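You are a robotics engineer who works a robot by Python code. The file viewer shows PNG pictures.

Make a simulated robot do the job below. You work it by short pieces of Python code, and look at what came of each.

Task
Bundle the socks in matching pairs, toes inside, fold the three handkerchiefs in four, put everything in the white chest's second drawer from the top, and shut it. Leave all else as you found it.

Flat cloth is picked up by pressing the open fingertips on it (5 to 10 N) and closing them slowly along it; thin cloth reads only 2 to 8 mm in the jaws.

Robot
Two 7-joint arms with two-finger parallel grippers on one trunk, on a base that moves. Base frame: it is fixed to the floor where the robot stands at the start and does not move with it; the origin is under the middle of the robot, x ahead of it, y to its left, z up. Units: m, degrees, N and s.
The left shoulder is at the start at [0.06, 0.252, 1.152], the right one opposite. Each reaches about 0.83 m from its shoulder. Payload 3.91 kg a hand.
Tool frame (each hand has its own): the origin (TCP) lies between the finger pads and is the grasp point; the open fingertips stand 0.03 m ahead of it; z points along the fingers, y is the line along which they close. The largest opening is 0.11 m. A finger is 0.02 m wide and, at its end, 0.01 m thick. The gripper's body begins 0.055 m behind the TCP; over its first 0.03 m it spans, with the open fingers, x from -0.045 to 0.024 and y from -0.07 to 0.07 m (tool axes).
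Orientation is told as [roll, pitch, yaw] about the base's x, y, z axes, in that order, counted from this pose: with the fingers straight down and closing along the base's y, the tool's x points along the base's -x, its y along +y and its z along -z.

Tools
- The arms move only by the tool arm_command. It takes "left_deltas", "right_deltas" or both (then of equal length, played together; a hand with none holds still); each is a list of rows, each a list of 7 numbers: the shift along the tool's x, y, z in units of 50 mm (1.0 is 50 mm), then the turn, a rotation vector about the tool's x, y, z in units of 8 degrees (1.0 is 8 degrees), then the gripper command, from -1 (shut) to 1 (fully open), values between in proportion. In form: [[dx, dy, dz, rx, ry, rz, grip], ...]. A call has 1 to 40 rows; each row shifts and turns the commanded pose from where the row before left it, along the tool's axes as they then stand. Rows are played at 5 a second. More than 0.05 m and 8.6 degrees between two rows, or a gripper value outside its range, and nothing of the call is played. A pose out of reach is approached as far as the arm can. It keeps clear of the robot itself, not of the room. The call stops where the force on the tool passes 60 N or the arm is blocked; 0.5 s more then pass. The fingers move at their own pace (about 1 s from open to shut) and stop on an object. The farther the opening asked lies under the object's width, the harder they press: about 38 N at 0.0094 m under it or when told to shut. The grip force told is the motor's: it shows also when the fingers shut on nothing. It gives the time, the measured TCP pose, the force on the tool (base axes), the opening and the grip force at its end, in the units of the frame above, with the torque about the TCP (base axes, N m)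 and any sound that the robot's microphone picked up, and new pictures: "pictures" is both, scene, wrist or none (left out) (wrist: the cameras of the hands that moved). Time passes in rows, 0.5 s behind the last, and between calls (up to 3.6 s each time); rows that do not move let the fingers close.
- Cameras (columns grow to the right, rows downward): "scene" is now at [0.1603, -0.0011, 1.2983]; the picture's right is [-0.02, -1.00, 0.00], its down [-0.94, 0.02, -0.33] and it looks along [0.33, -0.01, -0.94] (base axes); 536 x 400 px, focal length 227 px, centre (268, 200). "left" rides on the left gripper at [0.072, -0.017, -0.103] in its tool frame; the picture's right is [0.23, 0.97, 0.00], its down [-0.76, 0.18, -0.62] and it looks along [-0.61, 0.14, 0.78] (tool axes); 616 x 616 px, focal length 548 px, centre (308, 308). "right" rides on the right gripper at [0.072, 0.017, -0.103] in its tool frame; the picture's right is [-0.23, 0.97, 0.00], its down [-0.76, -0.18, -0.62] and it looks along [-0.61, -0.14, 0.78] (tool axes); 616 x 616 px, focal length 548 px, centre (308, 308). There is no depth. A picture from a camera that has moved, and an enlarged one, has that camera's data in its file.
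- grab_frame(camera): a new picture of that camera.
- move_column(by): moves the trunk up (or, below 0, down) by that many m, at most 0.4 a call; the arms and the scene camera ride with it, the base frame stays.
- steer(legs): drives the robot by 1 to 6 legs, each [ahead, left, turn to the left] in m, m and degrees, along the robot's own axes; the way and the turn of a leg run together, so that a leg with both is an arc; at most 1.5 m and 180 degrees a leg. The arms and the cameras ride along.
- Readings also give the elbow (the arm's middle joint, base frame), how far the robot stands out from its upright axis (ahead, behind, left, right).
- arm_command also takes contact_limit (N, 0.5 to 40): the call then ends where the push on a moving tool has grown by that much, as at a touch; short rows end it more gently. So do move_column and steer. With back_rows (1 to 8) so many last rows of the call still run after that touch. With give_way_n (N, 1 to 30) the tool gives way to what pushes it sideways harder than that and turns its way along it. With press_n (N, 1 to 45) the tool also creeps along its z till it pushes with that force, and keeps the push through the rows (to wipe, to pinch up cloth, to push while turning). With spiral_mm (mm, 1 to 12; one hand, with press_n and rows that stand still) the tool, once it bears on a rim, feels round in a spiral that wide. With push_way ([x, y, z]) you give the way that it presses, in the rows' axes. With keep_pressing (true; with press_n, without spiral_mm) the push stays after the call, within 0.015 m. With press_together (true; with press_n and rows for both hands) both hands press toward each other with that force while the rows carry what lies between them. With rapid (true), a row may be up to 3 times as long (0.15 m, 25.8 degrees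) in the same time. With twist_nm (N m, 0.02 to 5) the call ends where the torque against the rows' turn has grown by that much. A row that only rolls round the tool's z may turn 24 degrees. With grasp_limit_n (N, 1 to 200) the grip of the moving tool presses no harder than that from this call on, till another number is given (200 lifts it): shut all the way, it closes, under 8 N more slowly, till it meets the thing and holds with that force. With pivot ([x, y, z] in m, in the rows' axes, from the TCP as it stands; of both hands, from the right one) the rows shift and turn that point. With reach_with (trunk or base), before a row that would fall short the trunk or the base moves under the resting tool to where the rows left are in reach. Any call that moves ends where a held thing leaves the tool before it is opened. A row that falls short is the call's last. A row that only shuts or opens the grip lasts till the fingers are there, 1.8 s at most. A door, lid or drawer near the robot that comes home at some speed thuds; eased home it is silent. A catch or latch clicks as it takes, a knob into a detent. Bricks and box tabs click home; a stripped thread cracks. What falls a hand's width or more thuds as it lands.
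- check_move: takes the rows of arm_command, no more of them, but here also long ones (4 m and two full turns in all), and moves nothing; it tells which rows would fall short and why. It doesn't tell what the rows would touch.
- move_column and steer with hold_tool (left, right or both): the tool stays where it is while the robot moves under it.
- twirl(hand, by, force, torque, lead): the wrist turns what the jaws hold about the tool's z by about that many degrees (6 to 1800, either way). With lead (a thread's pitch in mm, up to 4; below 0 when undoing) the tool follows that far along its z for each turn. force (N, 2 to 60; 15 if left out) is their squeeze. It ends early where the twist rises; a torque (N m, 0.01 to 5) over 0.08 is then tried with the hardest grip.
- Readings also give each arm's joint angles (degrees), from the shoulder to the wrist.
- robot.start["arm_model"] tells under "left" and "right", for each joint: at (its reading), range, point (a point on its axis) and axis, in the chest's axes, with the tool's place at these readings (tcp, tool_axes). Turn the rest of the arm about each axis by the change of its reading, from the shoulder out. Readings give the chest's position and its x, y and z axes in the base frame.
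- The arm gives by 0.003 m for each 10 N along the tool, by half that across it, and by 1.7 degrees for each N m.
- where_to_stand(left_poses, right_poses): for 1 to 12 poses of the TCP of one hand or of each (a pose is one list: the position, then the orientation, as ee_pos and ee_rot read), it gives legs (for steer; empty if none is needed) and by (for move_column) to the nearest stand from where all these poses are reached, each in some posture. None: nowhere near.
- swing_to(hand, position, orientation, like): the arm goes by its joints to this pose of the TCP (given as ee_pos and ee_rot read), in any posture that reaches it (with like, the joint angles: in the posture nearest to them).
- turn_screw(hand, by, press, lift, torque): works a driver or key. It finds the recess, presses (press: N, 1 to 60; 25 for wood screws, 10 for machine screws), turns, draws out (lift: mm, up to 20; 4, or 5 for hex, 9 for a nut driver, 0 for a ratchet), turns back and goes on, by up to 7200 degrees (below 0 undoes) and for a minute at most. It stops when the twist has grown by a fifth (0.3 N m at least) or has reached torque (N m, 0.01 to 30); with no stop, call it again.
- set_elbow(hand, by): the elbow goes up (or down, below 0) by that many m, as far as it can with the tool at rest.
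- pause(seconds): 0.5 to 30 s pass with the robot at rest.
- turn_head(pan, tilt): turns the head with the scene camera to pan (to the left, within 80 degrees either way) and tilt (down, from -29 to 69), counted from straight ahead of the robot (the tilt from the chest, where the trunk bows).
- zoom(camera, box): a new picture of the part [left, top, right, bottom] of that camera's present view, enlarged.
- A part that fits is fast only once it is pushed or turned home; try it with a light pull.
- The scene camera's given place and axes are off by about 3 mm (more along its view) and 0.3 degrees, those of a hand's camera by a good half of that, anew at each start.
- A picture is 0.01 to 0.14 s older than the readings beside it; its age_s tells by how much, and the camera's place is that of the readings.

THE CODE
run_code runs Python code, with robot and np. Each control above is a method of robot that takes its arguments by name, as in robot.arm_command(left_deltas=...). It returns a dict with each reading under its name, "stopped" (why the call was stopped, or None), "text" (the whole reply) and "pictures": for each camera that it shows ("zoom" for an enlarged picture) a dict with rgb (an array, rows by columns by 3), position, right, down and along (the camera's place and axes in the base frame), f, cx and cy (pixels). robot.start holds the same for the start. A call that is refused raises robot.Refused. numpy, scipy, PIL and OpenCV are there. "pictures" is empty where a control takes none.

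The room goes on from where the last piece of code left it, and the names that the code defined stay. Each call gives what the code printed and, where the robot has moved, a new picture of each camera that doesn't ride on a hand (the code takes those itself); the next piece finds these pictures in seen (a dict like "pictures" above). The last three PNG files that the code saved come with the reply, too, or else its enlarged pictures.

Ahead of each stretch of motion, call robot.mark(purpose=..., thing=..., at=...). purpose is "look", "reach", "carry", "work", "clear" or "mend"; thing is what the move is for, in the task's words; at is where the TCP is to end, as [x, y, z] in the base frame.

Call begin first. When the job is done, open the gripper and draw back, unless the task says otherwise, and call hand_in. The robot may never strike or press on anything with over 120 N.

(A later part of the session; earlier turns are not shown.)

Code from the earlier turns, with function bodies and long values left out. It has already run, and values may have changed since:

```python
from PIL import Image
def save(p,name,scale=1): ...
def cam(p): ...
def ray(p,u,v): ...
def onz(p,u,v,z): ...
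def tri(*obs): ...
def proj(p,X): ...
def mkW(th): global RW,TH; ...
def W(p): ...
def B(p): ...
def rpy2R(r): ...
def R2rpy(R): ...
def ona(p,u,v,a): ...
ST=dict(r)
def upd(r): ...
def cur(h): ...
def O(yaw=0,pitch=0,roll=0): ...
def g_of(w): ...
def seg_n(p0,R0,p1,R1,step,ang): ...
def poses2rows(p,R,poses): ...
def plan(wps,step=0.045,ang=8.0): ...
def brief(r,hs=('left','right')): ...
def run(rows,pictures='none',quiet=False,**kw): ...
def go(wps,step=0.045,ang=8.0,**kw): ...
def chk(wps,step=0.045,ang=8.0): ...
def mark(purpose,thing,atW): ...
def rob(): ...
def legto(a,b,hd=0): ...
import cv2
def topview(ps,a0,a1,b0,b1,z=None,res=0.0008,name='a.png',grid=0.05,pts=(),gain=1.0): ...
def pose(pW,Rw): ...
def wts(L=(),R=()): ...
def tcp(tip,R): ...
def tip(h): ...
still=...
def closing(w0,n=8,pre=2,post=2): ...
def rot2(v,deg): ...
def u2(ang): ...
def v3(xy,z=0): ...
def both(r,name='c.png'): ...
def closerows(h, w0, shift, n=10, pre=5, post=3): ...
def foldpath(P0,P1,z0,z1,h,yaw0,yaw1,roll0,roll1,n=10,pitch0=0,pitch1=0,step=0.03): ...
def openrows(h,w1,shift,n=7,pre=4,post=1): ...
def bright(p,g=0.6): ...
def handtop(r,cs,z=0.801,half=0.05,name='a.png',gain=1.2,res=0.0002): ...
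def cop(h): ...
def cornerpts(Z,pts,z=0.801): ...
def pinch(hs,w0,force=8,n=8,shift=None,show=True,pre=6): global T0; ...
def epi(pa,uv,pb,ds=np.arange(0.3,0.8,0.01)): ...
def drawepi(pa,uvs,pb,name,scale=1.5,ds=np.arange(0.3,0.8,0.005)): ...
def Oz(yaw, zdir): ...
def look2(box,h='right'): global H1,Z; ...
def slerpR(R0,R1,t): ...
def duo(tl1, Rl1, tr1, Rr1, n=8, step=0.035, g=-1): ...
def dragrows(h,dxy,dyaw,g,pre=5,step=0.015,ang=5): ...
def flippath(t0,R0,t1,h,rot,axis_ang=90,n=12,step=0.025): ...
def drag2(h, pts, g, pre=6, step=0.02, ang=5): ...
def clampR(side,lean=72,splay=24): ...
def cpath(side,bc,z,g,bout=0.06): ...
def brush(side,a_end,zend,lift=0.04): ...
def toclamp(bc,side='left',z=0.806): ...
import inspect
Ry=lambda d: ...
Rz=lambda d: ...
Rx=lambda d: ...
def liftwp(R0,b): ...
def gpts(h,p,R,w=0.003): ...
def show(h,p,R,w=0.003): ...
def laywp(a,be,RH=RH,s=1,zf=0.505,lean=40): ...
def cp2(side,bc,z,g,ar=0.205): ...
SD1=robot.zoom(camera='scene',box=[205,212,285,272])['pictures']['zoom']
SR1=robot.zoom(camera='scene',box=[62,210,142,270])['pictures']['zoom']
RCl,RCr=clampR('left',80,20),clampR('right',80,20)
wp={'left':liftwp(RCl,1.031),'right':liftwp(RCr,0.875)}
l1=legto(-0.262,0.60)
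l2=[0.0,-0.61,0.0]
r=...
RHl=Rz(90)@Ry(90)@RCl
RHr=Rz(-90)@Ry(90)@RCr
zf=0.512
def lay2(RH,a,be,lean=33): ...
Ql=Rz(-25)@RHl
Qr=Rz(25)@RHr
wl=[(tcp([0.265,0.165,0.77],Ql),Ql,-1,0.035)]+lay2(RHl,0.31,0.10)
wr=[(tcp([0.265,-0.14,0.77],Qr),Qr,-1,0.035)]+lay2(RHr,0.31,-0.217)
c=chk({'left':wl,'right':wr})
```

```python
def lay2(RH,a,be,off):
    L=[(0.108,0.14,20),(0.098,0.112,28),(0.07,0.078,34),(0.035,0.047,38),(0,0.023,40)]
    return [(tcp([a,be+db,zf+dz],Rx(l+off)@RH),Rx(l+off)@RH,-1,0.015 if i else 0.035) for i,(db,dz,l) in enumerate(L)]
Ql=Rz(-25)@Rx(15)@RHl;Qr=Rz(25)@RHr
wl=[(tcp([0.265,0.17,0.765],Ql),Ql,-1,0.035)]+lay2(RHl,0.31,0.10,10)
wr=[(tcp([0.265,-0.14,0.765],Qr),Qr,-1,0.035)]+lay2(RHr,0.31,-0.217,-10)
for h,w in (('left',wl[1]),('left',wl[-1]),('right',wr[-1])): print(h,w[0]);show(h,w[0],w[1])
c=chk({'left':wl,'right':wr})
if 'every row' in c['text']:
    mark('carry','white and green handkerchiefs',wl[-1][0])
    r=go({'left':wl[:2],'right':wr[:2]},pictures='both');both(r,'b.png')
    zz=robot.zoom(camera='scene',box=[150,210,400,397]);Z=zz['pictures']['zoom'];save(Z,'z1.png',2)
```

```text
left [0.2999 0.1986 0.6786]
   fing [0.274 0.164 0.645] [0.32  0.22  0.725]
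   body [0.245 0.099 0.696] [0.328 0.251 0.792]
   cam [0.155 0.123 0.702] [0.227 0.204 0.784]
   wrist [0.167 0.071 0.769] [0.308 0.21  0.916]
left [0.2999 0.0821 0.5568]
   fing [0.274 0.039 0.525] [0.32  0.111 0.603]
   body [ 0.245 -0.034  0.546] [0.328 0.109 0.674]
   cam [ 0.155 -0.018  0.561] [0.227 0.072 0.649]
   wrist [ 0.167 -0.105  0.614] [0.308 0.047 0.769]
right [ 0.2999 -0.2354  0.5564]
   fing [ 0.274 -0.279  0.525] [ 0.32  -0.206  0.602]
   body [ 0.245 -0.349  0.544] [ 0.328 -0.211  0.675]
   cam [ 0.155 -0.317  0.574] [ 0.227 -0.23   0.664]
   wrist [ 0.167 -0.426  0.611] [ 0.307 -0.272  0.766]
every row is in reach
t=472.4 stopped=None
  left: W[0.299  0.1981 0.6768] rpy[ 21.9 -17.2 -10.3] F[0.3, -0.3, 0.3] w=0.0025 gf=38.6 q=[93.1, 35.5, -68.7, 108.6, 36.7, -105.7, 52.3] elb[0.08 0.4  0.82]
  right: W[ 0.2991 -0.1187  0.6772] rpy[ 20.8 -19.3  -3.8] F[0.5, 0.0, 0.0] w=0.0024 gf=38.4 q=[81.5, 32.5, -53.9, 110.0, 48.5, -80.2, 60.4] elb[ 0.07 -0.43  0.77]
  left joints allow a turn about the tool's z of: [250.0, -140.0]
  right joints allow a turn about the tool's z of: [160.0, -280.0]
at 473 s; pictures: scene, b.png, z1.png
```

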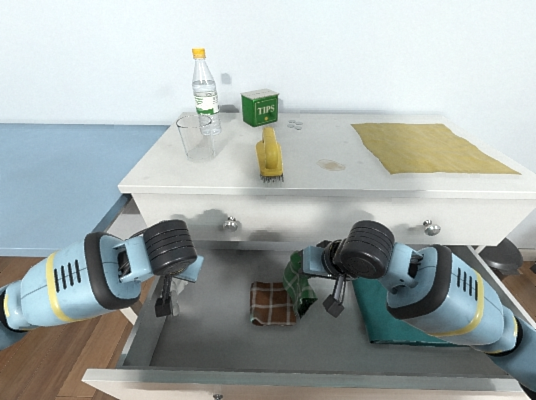

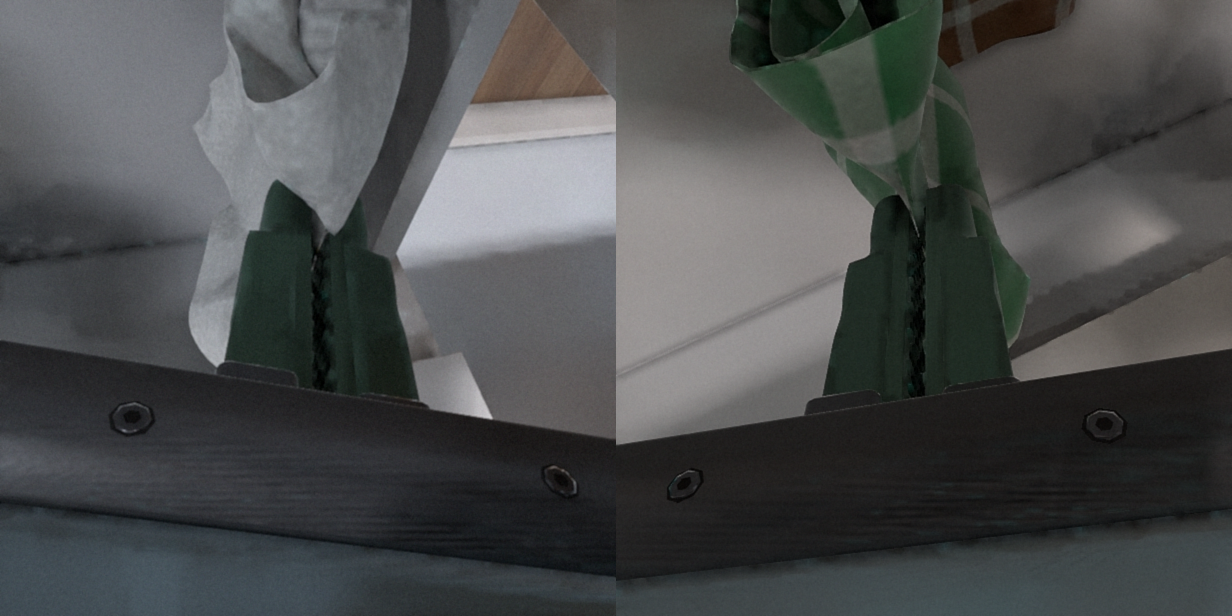

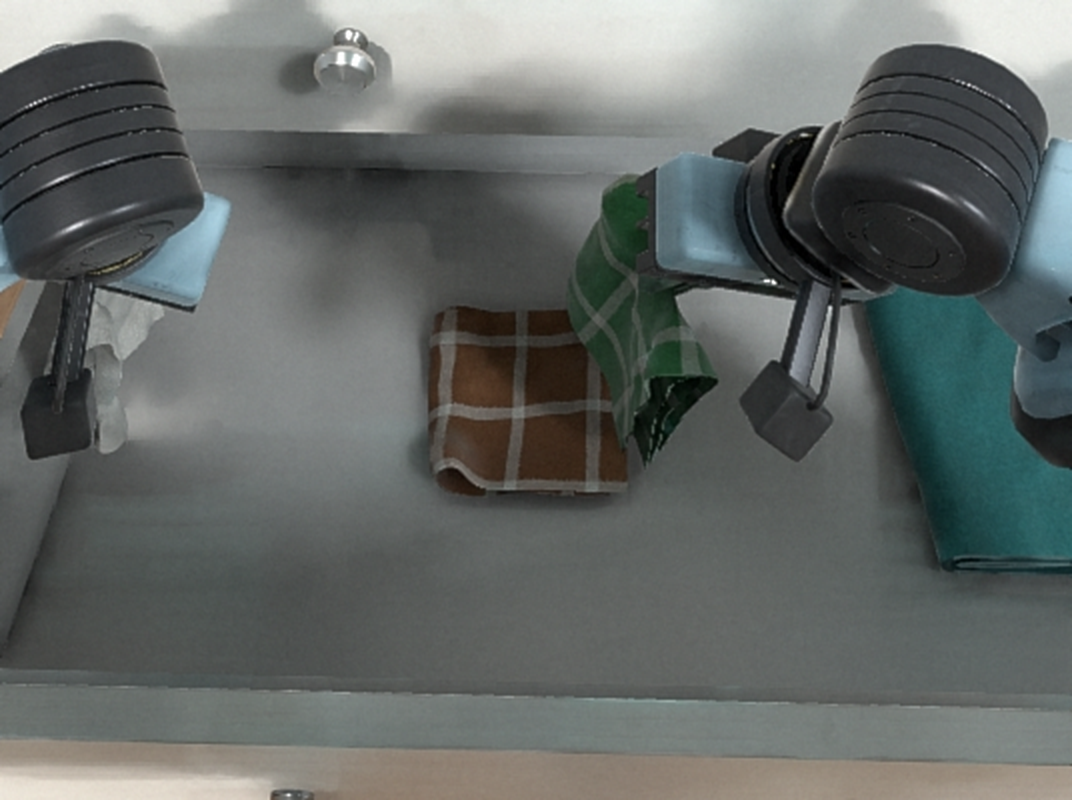

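```python
r=upd(robot.set_elbow(hand='right',by=0.09));r=upd(robot.set_elbow(hand='left',by=0.07));brief(r,['left','right'])
# the green one starts a little farther from the brown
wr[2]=(wr[2][0]+[0,-0.008,0],)+wr[2][1:];wr[3]=(wr[3][0]+[0,-0.005,0],)+wr[3][1:]
c=chk({'left':wl[2:],'right':wr[2:]})
if 'every row' in c['text']:
    r=go({'left':wl[2:5],'right':wr[2:5]},pictures='both');both(r,'b.png')
    zz=robot.zoom(camera='scene',box=[150,210,400,397]);Z=zz['pictures']['zoom'];save(Z,'z1.png',2)
```

```text
t=475.7 stopped=None
  left: W[0.299  0.198  0.6765] rpy[ 21.9 -17.2 -10.4] F[0.2, -0.3, 0.2] w=0.0025 gf=37.9 q=[109.6, 38.2, -89.2, 108.7, 48.1, -96.0, 63.0] elb[0.1  0.42 0.88]
  right: W[ 0.2993 -0.1187  0.677 ] rpy[ 20.9 -19.3  -3.8] F[0.3, -0.3, 0.0] w=0.0024 gf=38.3 q=[102.2, 39.7, -80.4, 110.1, 57.1, -64.7, 72.6] elb[ 0.1  -0.46  0.85]
every row is in reach
t=478.6 stopped=None
  left: W[0.3002 0.1177 0.5827] rpy[ 39.1 -13.  -15. ] F[0.3, -0.4, 0.5] w=0.0025 gf=37.6 q=[103.0, 13.9, -99.9, 84.9, 38.6, -103.1, 66.3] elb[0.14 0.29 0.83]
  right: W[ 0.3004 -0.1997  0.5813] rpy[ 39.4 -17.7  -9.8] F[0.2, 0.0, 0.3] w=0.0024 gf=37.9 q=[88.0, 52.2, -80.7, 99.4, 74.8, -30.8, 45.4] elb[ 0.03 -0.52  0.83]
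  left joints allow a turn about the tool's z of: [250.0, -160.0]
  right joints allow a turn about the tool's z of: [130.0, -360.0]
at 479 s; pictures: scene, b.png, z1.png
```

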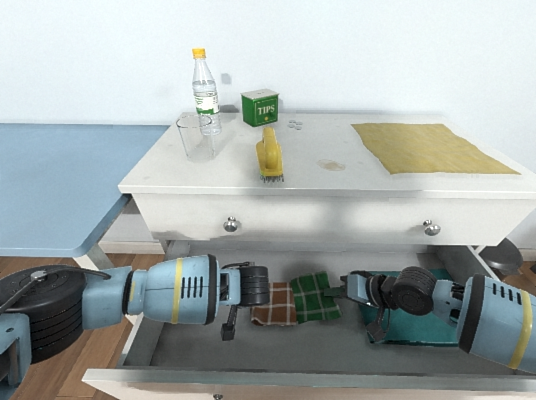

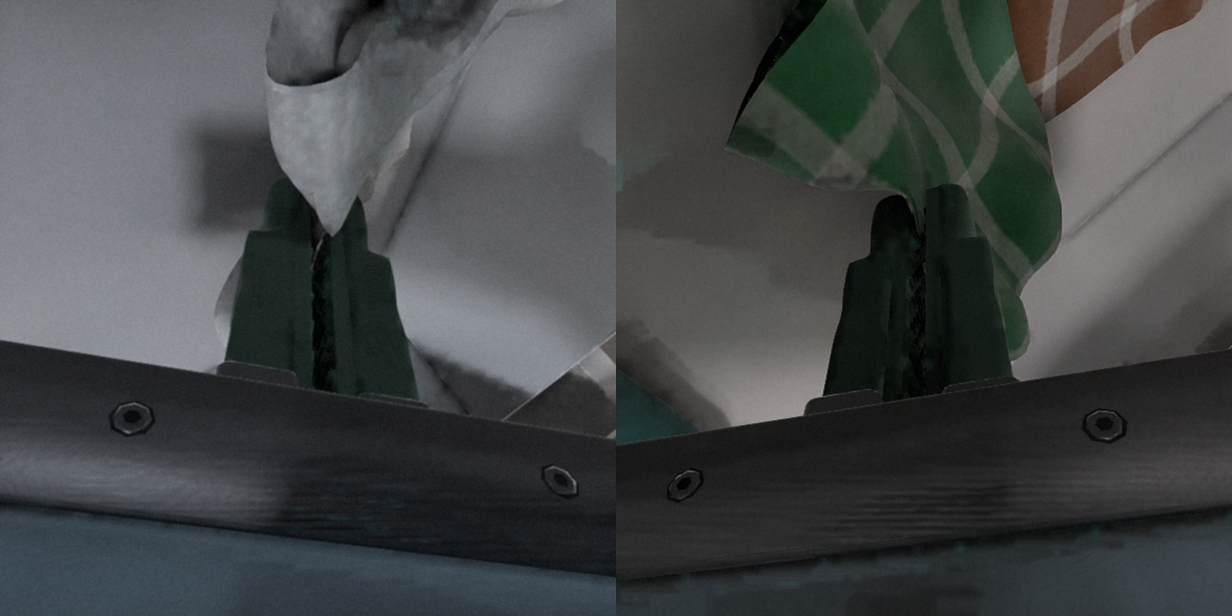

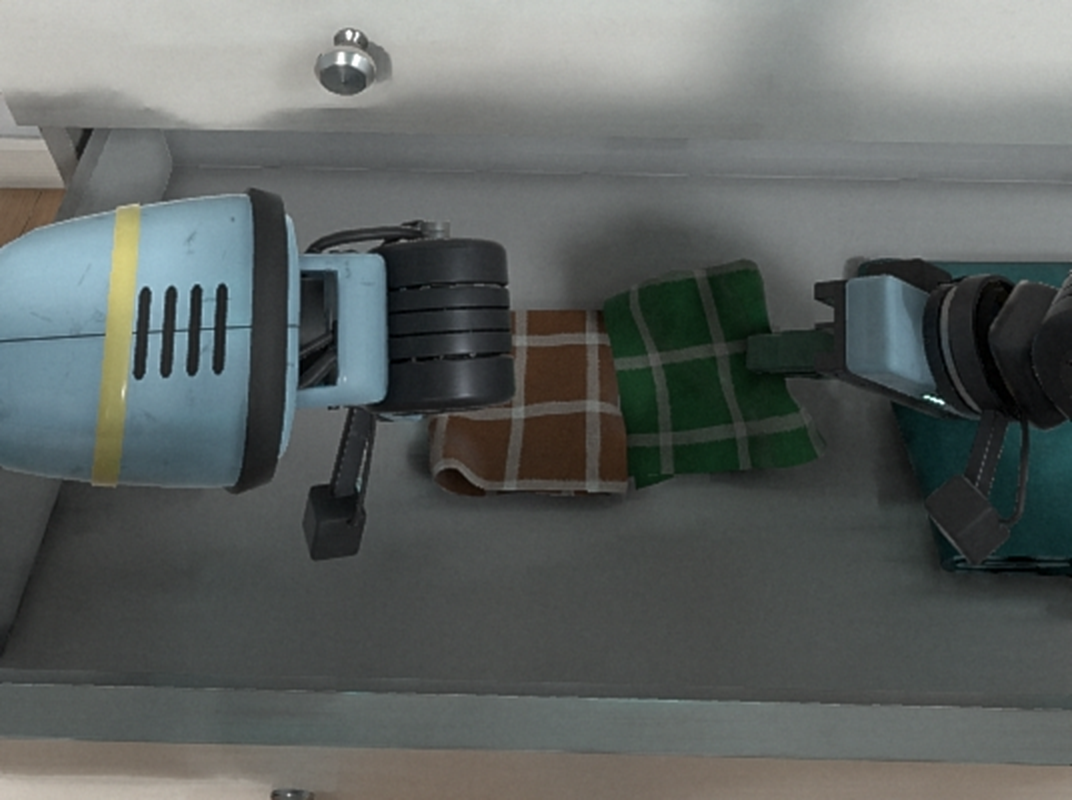

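```python
wl[5]=(wl[5][0]+[0,-0.006,0],wl[5][1],-1,0.006);wr[5]=(wr[5][0]+[0,-0.01,0],wr[5][1],-1,0.006)
r=go({'left':wl[5:],'right':wr[5:]},contact_limit=4,pictures='both');both(r,'b.png')
zz=robot.zoom(camera='scene',box=[150,210,400,397]);Z=zz['pictures']['zoom'];save(Z,'z1.png',2);print(tip('left'),tip('right'))
```

```text
t=481.2 stopped=None
  left: W[0.2995 0.0762 0.5561] rpy[ 42.  -12.9 -15.7] F[0.5, 0.0, 0.7] w=0.0025 gf=37.7 q=[99.8, 4.6, -101.3, 73.5, 36.1, -102.8, 66.1] elb[0.13 0.23 0.81]
  right: W[ 0.2994 -0.2453  0.5563] rpy[ 41.2 -17.5 -10.1] F[0.2, 0.0, -0.1] w=0.0024 gf=37.1 q=[83.6, 55.2, -78.4, 93.7, 91.5, -27.5, 25.0] elb[ 0.01 -0.53  0.82]
  left joints allow a turn about the tool's z of: [250.0, -150.0]
  right joints allow a turn about the tool's z of: [200.0, -190.0]
[0.3097 0.0942 0.5344] [ 0.3095 -0.227   0.5348]
at 481 s; pictures: scene, b.png, z1.png
```

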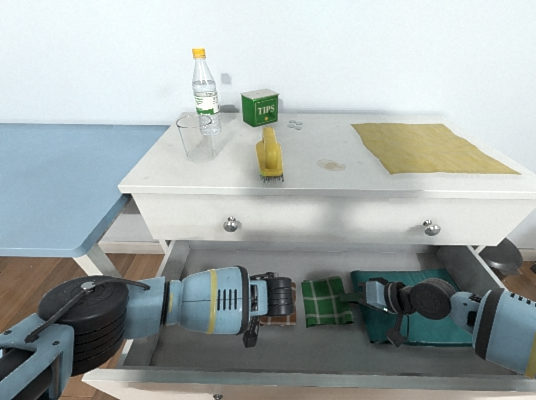

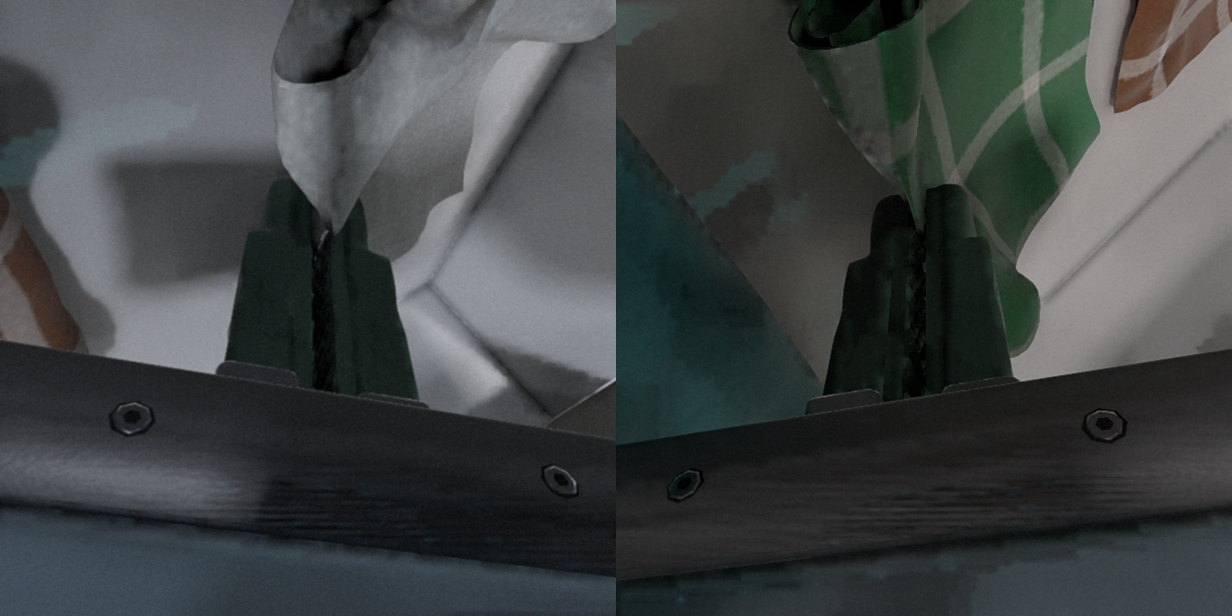

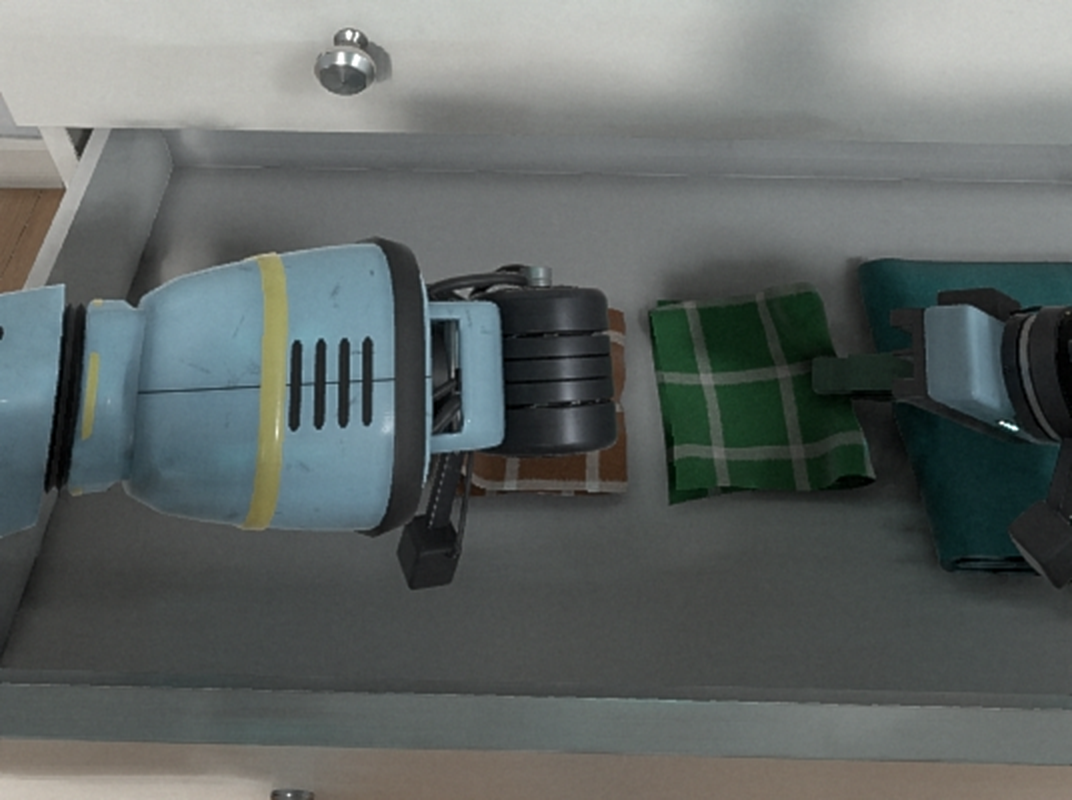

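```python
def relwp(h,end,Rend,Rmid):
    t=tip(h);p,R=cur(h);g1=g_of(0.022)
    return [(None,None,g1),(p+[0,-0.008,0.002],R,g1,0.004),(p+[0,-0.026,0.016],R,g1,0.012),(p+[0,-0.045,0.04],R,g1,0.02),(tcp(t+[-0.03,-0.03,0.13],Rmid),Rmid,g_of(0.05),0.04),(tcp(end,Rend),Rend,1.0,0.045)]
wp={'left':relwp('left',[0.22,0.19,0.74],O(-100),Rz(-20)@Rx(25)@RHl),'right':relwp('right',[0.22,-0.22,0.74],O(75),Rz(15)@Rx(10)@RHr)}
c=chk(wp)
if 'every row' in c['text']:
    mark('clear','white and green handkerchiefs',wp['left'][-1][0])
    r=go(wp)
    zz=robot.zoom(camera='scene',box=[150,210,400,397]);Z=zz['pictures']['zoom'];save(Z,'z1.png',2)
```

```text
every row is in reach
t=486.6 stopped=None
  left: W[0.2209 0.1899 0.7708] rpy[  -0.3    0.1 -100. ] F[0.3, -0.3, 0.2] w=0.11 gf=0.0 q=[120.2, 48.5, -82.6, 117.7, 86.9, -94.2, -32.0] elb[0.08 0.46 0.94]
  right: W[ 0.2208 -0.2219  0.7707] rpy[ 0.3 -0.4 75. ] F[0.6, -0.4, -0.5] w=0.1095 gf=0.0 q=[120.3, 49.1, -82.7, 119.2, 87.1, -93.5, -4.3] elb[ 0.09 -0.5   0.94]
  left joints allow a turn about the tool's z of: [140.0, -200.0]
  right joints allow a turn about the tool's z of: [170.0, -160.0]
at 487 s; pictures: scene, z1.png
```

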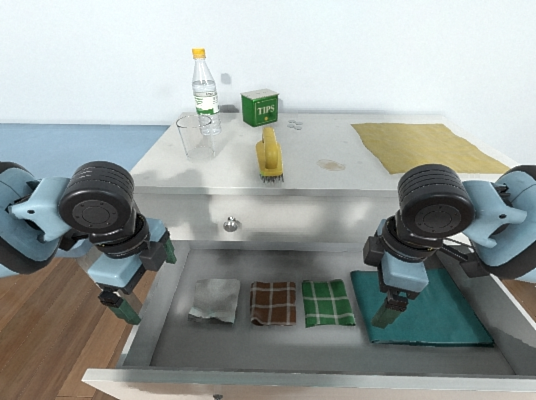

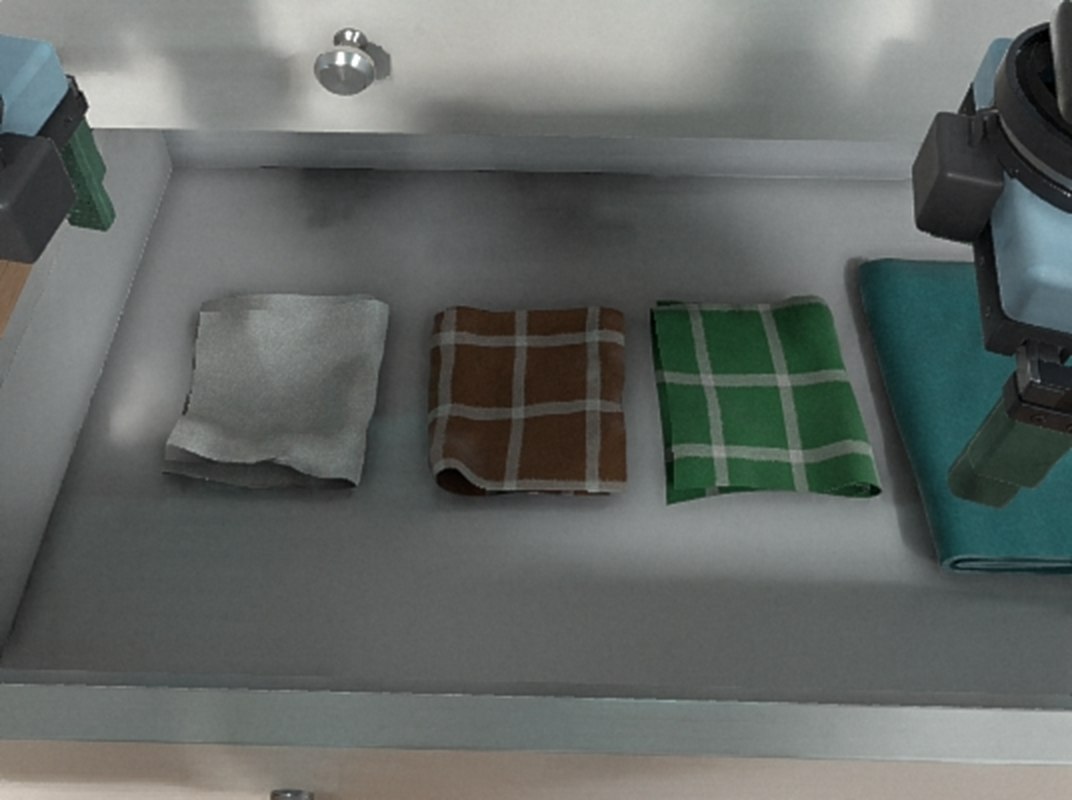

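```python
Z1=robot.zoom(camera='scene',box=[175,268,255,328])['pictures']['zoom'];Z2=robot.zoom(camera='scene',box=[290,270,370,330])['pictures']['zoom']
def side(ims,name):
    h=max(i.shape[0] for i in ims);Image.fromarray(np.hstack([np.pad(i,((0,h-i.shape[0]),(0,0),(0,0))) for i in ims])).save(name)
up=lambda p,s=1.4:cv2.resize((255*(p['rgb']/255.)**0.75).astype(np.uint8),None,fx=s,fy=s,interpolation=cv2.INTER_CUBIC)
side([up(Z1),up(Z2)],'h.png')
_=topview(SD1,0.38,0.58,0.93,1.16,z=0.812,res=0.0003,name='a.png',gain=1.8,grid=0.025)
_=topview(SR1,0.38,0.58,1.36,1.59,z=0.812,res=0.0003,name='a2.png',gain=1.4,grid=0.025)
```

```text
at 487 s; pictures: h.png, a.png, a2.png
```

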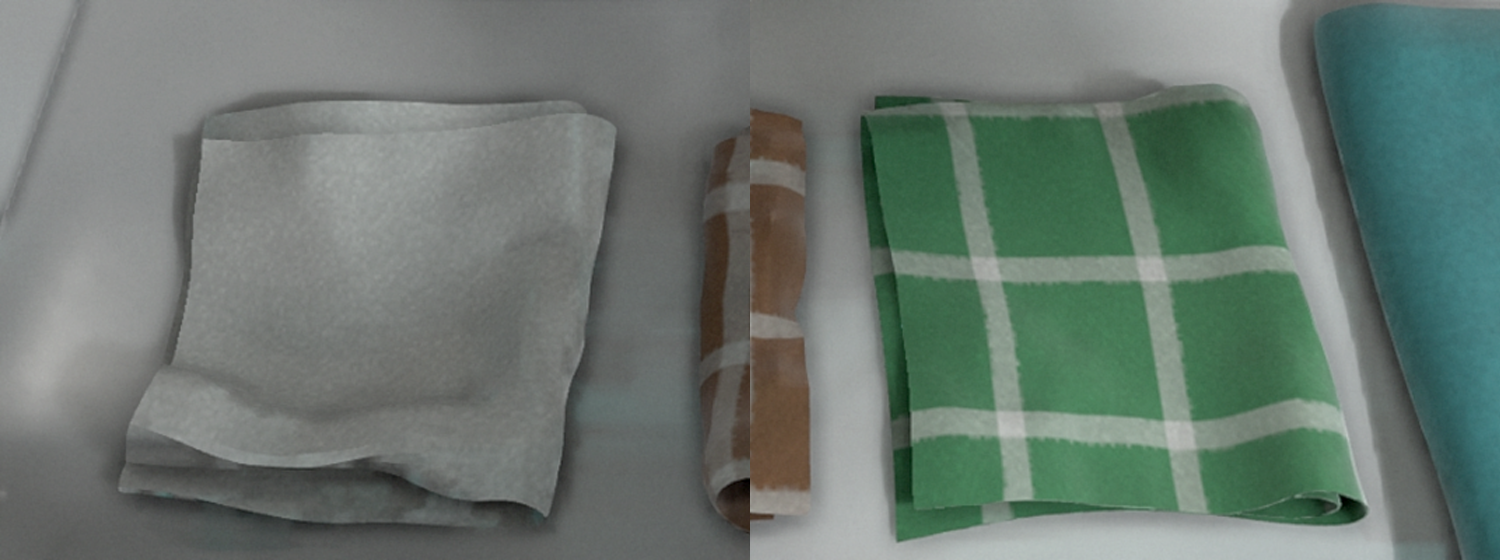

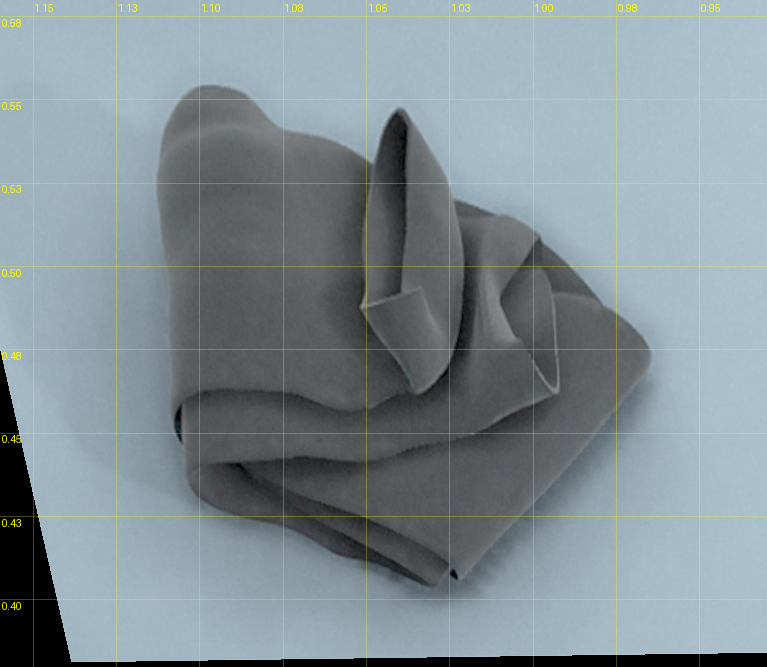

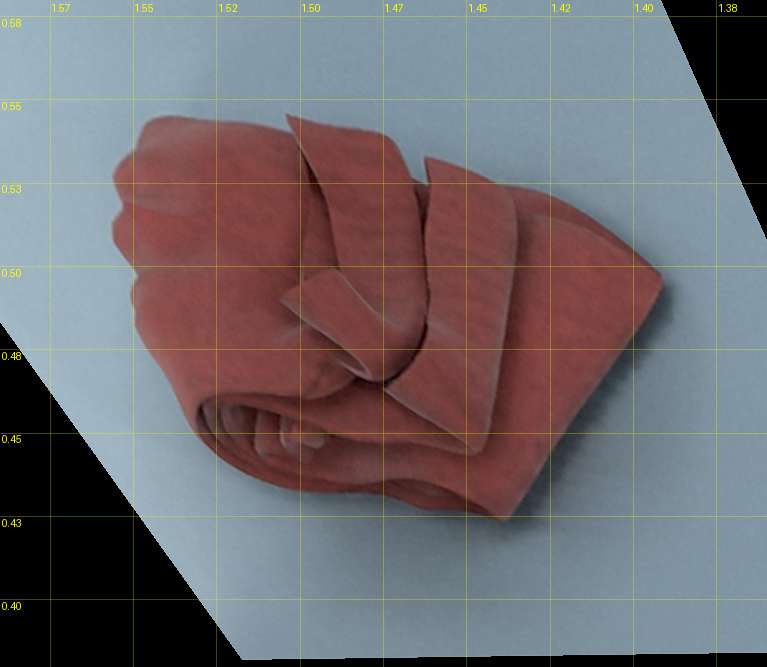

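```python
mark('reach','sock bundles',[0.48,1.48,0.83])
r=upd(robot.move_column(by=0.19));print(tip('left'),tip('right'),ST['stands out'])
l1=legto(-0.25,0.60);l2=[0.21,0.655,0.0]
r=upd(robot.steer(legs=[l1,l2]));print(r['stopped'],rob(),tip('left'),tip('right'))
save(r['pictures']['scene'],'s.png',2)
PL=robot.grab_frame(camera='left')['pictures']['left'];PR=robot.grab_frame(camera='right')['pictures']['right']
side([up(PL,1),up(PR,1)],'h.png')
```

```text
[0.2204 0.1898 0.9298] [ 0.2211 -0.2213  0.9296] [0.54, 0.28, 0.53, 0.53]
None (array([-0.0303,  1.2568]), np.float64(-0.5)) [0.4447 1.4617 0.9306] [0.4347 1.0508 0.9308]
at 501 s; pictures: scene, s.png, h.png
```

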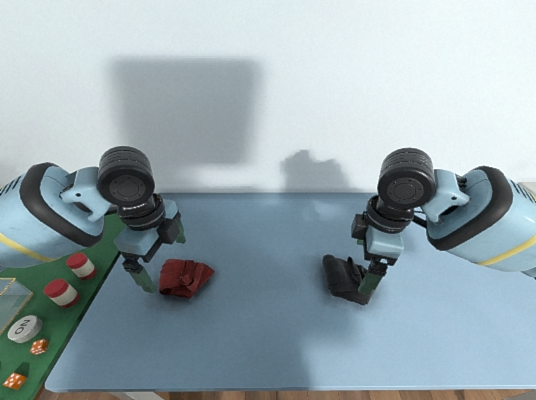

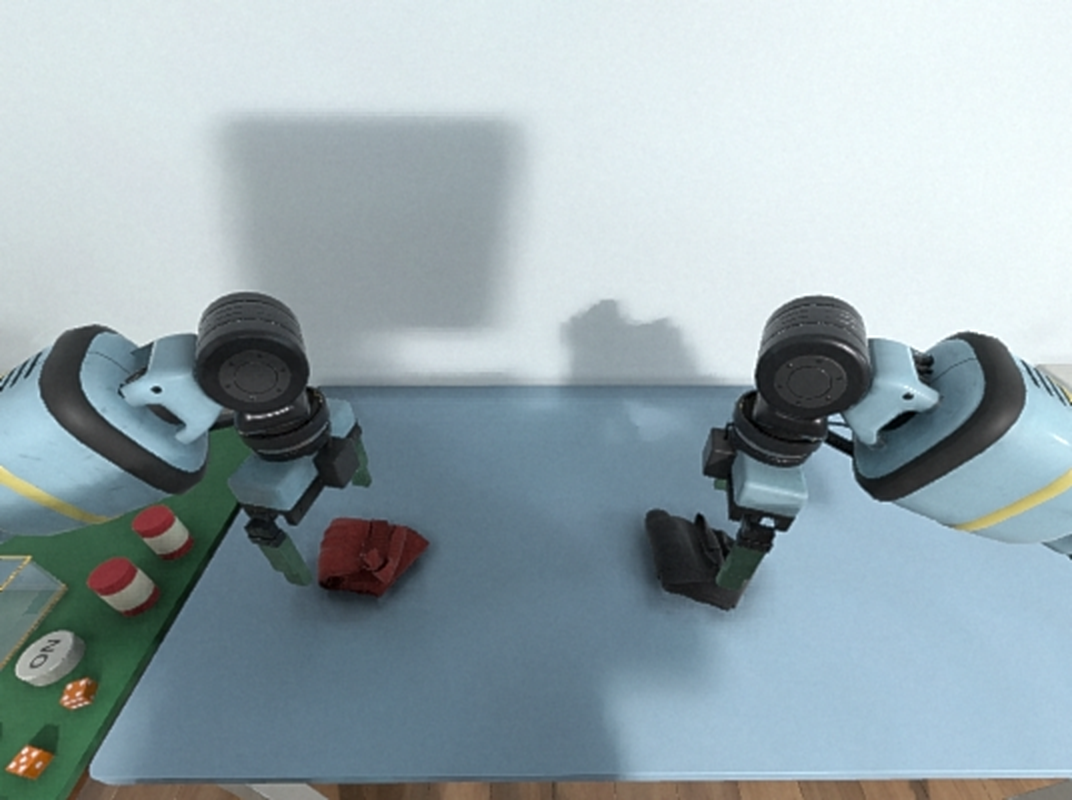

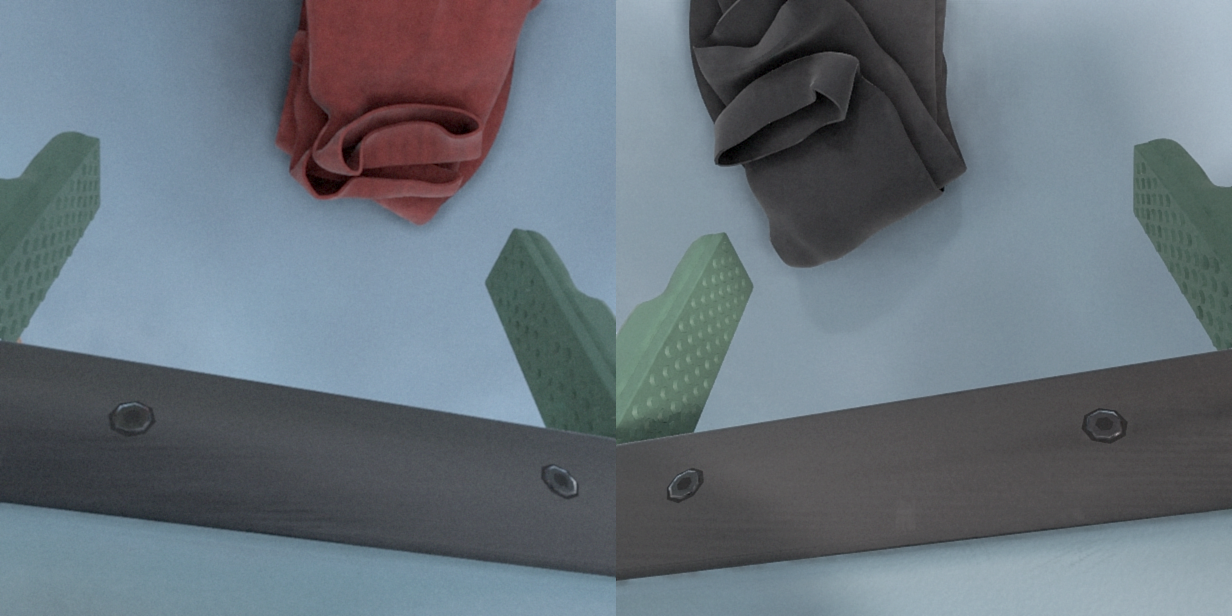

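```python
SR2=robot.zoom(camera='scene',box=[148,245,228,305])['pictures']['zoom'];SD2=robot.zoom(camera='scene',box=[310,248,390,308])['pictures']['zoom']
def tv(p,a0,a1,b0,b1,z,gain,pts=()):
    topview(p,a0,a1,b0,b1,z=z,res=0.0004,name='t.png',gain=gain,grid=0.025,pts=pts);return np.array(Image.open('t.png'))
side([tv(PL,0.39,0.57,1.37,1.57,0.806,1.4),tv(SR2,0.39,0.57,1.37,1.57,0.803,1.4),tv(SR1,0.39,0.57,1.37,1.57,0.803,1.4)],'a.png')
side([tv(PR,0.39,0.57,0.94,1.14,0.803,1.7),tv(SD2,0.39,0.57,0.94,1.14,0.803,1.7),tv(SD1,0.39,0.57,0.94,1.14,0.803,1.7)],'a2.png')
side([up(SR2),up(SD2)],'h.png')
```

```text
at 501 s; pictures: t.png, a2.png, h.png
```

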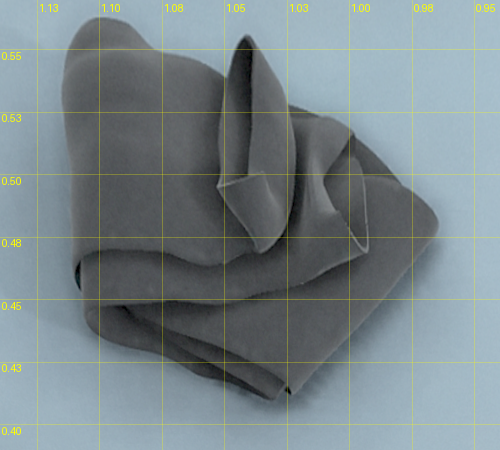

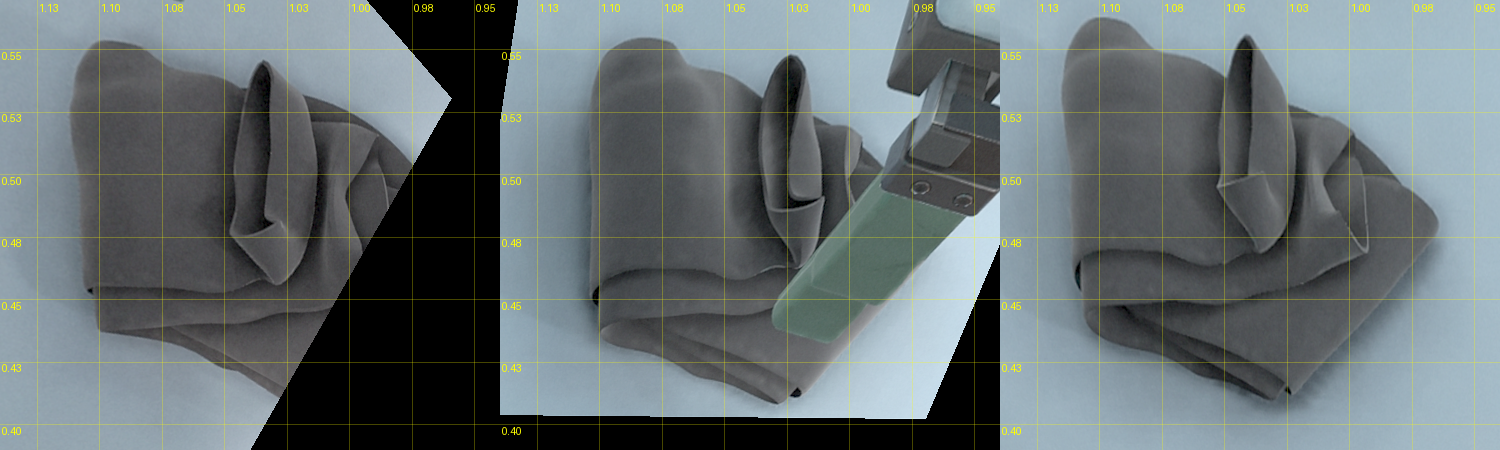

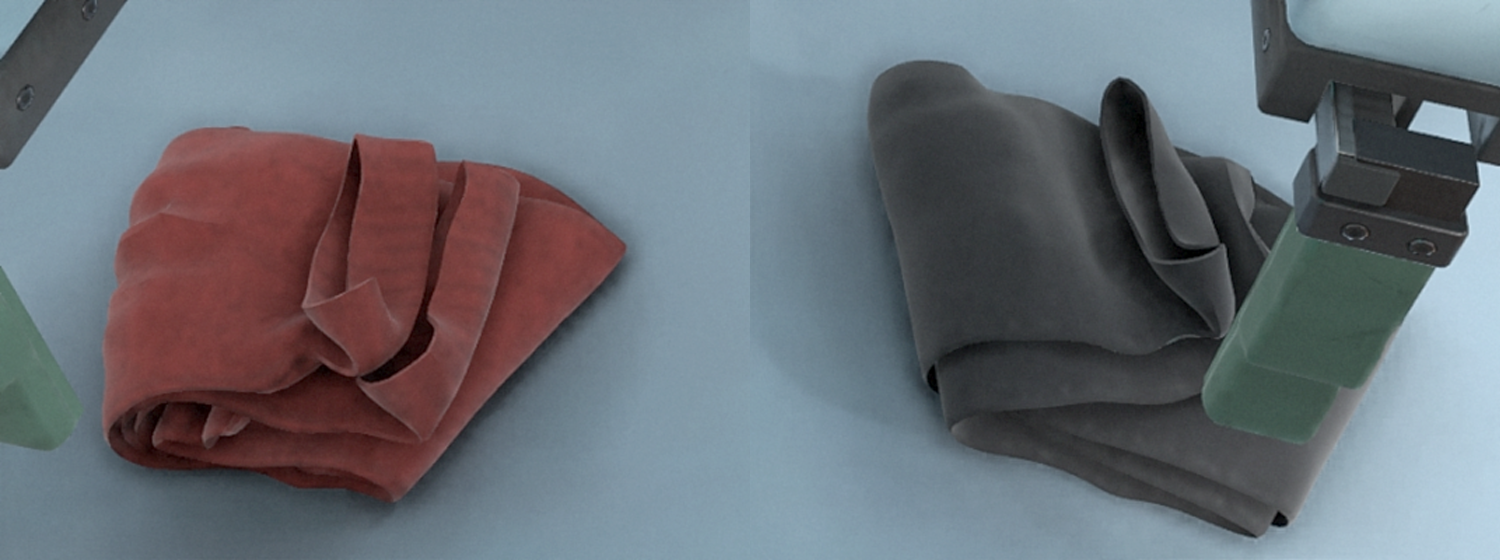

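View a.png

```text
The path a.png is not an absolute path, it should start with `/`. Maybe you meant /a.png?
```

```python
side([tv(PL,0.39,0.57,1.37,1.57,0.806,1.4),tv(SR2,0.39,0.57,1.37,1.57,0.803,1.4),tv(SR1,0.39,0.57,1.37,1.57,0.803,1.4)],'a3.png')
# dark far corner of the roll, from the side views
print(W(tri((SD1,250/1.5,125/1.5),(SD2,(920-750)/1.4,62/1.4))[0]),W(tri((SD1,430/1.5,140/1.5),(SD2,(1120-750)/1.4,80/1.4))[0]))
print(W(tri((SR1,405/1.5,150/1.5),(SR2,355/1.4,136/1.4))[0]),W(tri((SR1,683/1.5,270/1.5),(SR2,626/1.4,245/1.4))[0]))
```

```text
[0.5331 1.0929 0.8326] [0.5262 1.037  0.8335]
[0.5075 1.4639 0.8517] [0.5016 1.3961 0.8066]
at 501 s; pictures: t.png, a3.png
```

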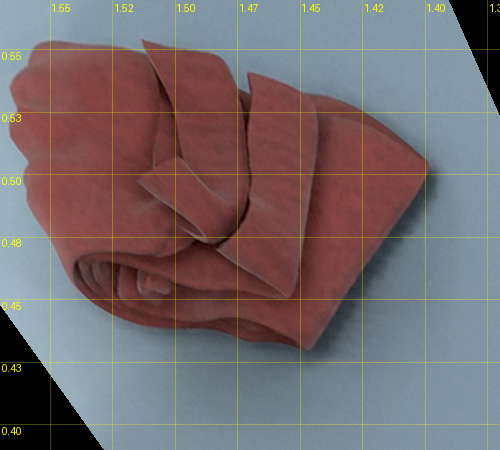

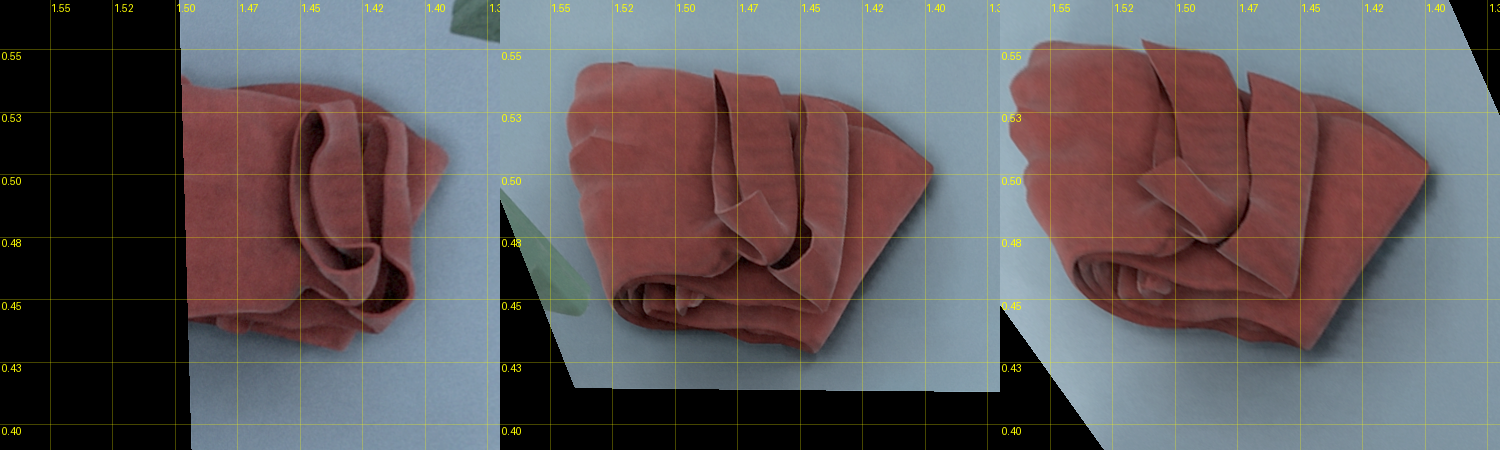

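```python
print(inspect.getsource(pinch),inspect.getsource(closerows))
Rl,Rr=O(-94),O(83)
cl,cr=np.array([0.4865,1.478]),np.array([0.4845,1.071])
wp={'left':[(tcp([*cl,0.87],Rl),Rl,1.0,0.03)],'right':[(tcp([*cr,0.867],Rr),Rr,1.0,0.03)]}
c=chk(wp)
mark('reach','sock bundles',tcp([*cl,0.803],Rl))
r=go(wp,pictures='both');PL,PR=r['pictures']['left'],r['pictures']['right']
def fpts(c,R,z): return [np.array([*c,z])+R@np.array([x,y,0]) for x in(-.01,.01) for y in(-.055,.055)]
side([tv(PL,0.39,0.57,1.37,1.57,0.808,1.4,fpts(cl,Rl,0.8)),tv(PR,0.39,0.57,0.96,1.16,0.806,1.7,fpts(cr,Rr,0.8))],'a3.png')
side([up(PL,1),up(PR,1)],'h.png')
```

```text
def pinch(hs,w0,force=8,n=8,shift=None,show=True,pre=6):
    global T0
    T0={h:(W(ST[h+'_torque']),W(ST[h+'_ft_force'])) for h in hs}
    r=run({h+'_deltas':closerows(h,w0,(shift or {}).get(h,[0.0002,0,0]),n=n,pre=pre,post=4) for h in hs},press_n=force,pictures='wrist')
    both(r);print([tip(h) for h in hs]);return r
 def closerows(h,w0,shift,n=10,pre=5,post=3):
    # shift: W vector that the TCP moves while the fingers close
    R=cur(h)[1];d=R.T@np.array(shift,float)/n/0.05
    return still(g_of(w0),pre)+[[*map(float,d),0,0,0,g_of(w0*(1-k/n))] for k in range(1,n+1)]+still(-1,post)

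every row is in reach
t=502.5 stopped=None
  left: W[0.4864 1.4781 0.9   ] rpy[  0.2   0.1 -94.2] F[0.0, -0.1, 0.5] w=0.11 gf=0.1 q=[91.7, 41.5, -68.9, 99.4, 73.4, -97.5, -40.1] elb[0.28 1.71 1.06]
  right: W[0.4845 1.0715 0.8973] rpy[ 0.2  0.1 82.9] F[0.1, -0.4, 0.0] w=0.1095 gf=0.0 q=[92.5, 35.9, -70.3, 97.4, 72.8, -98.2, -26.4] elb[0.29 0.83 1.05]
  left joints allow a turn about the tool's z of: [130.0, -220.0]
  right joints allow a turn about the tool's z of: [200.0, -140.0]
at 502 s; pictures: scene, t.png, a3.png, h.png
```

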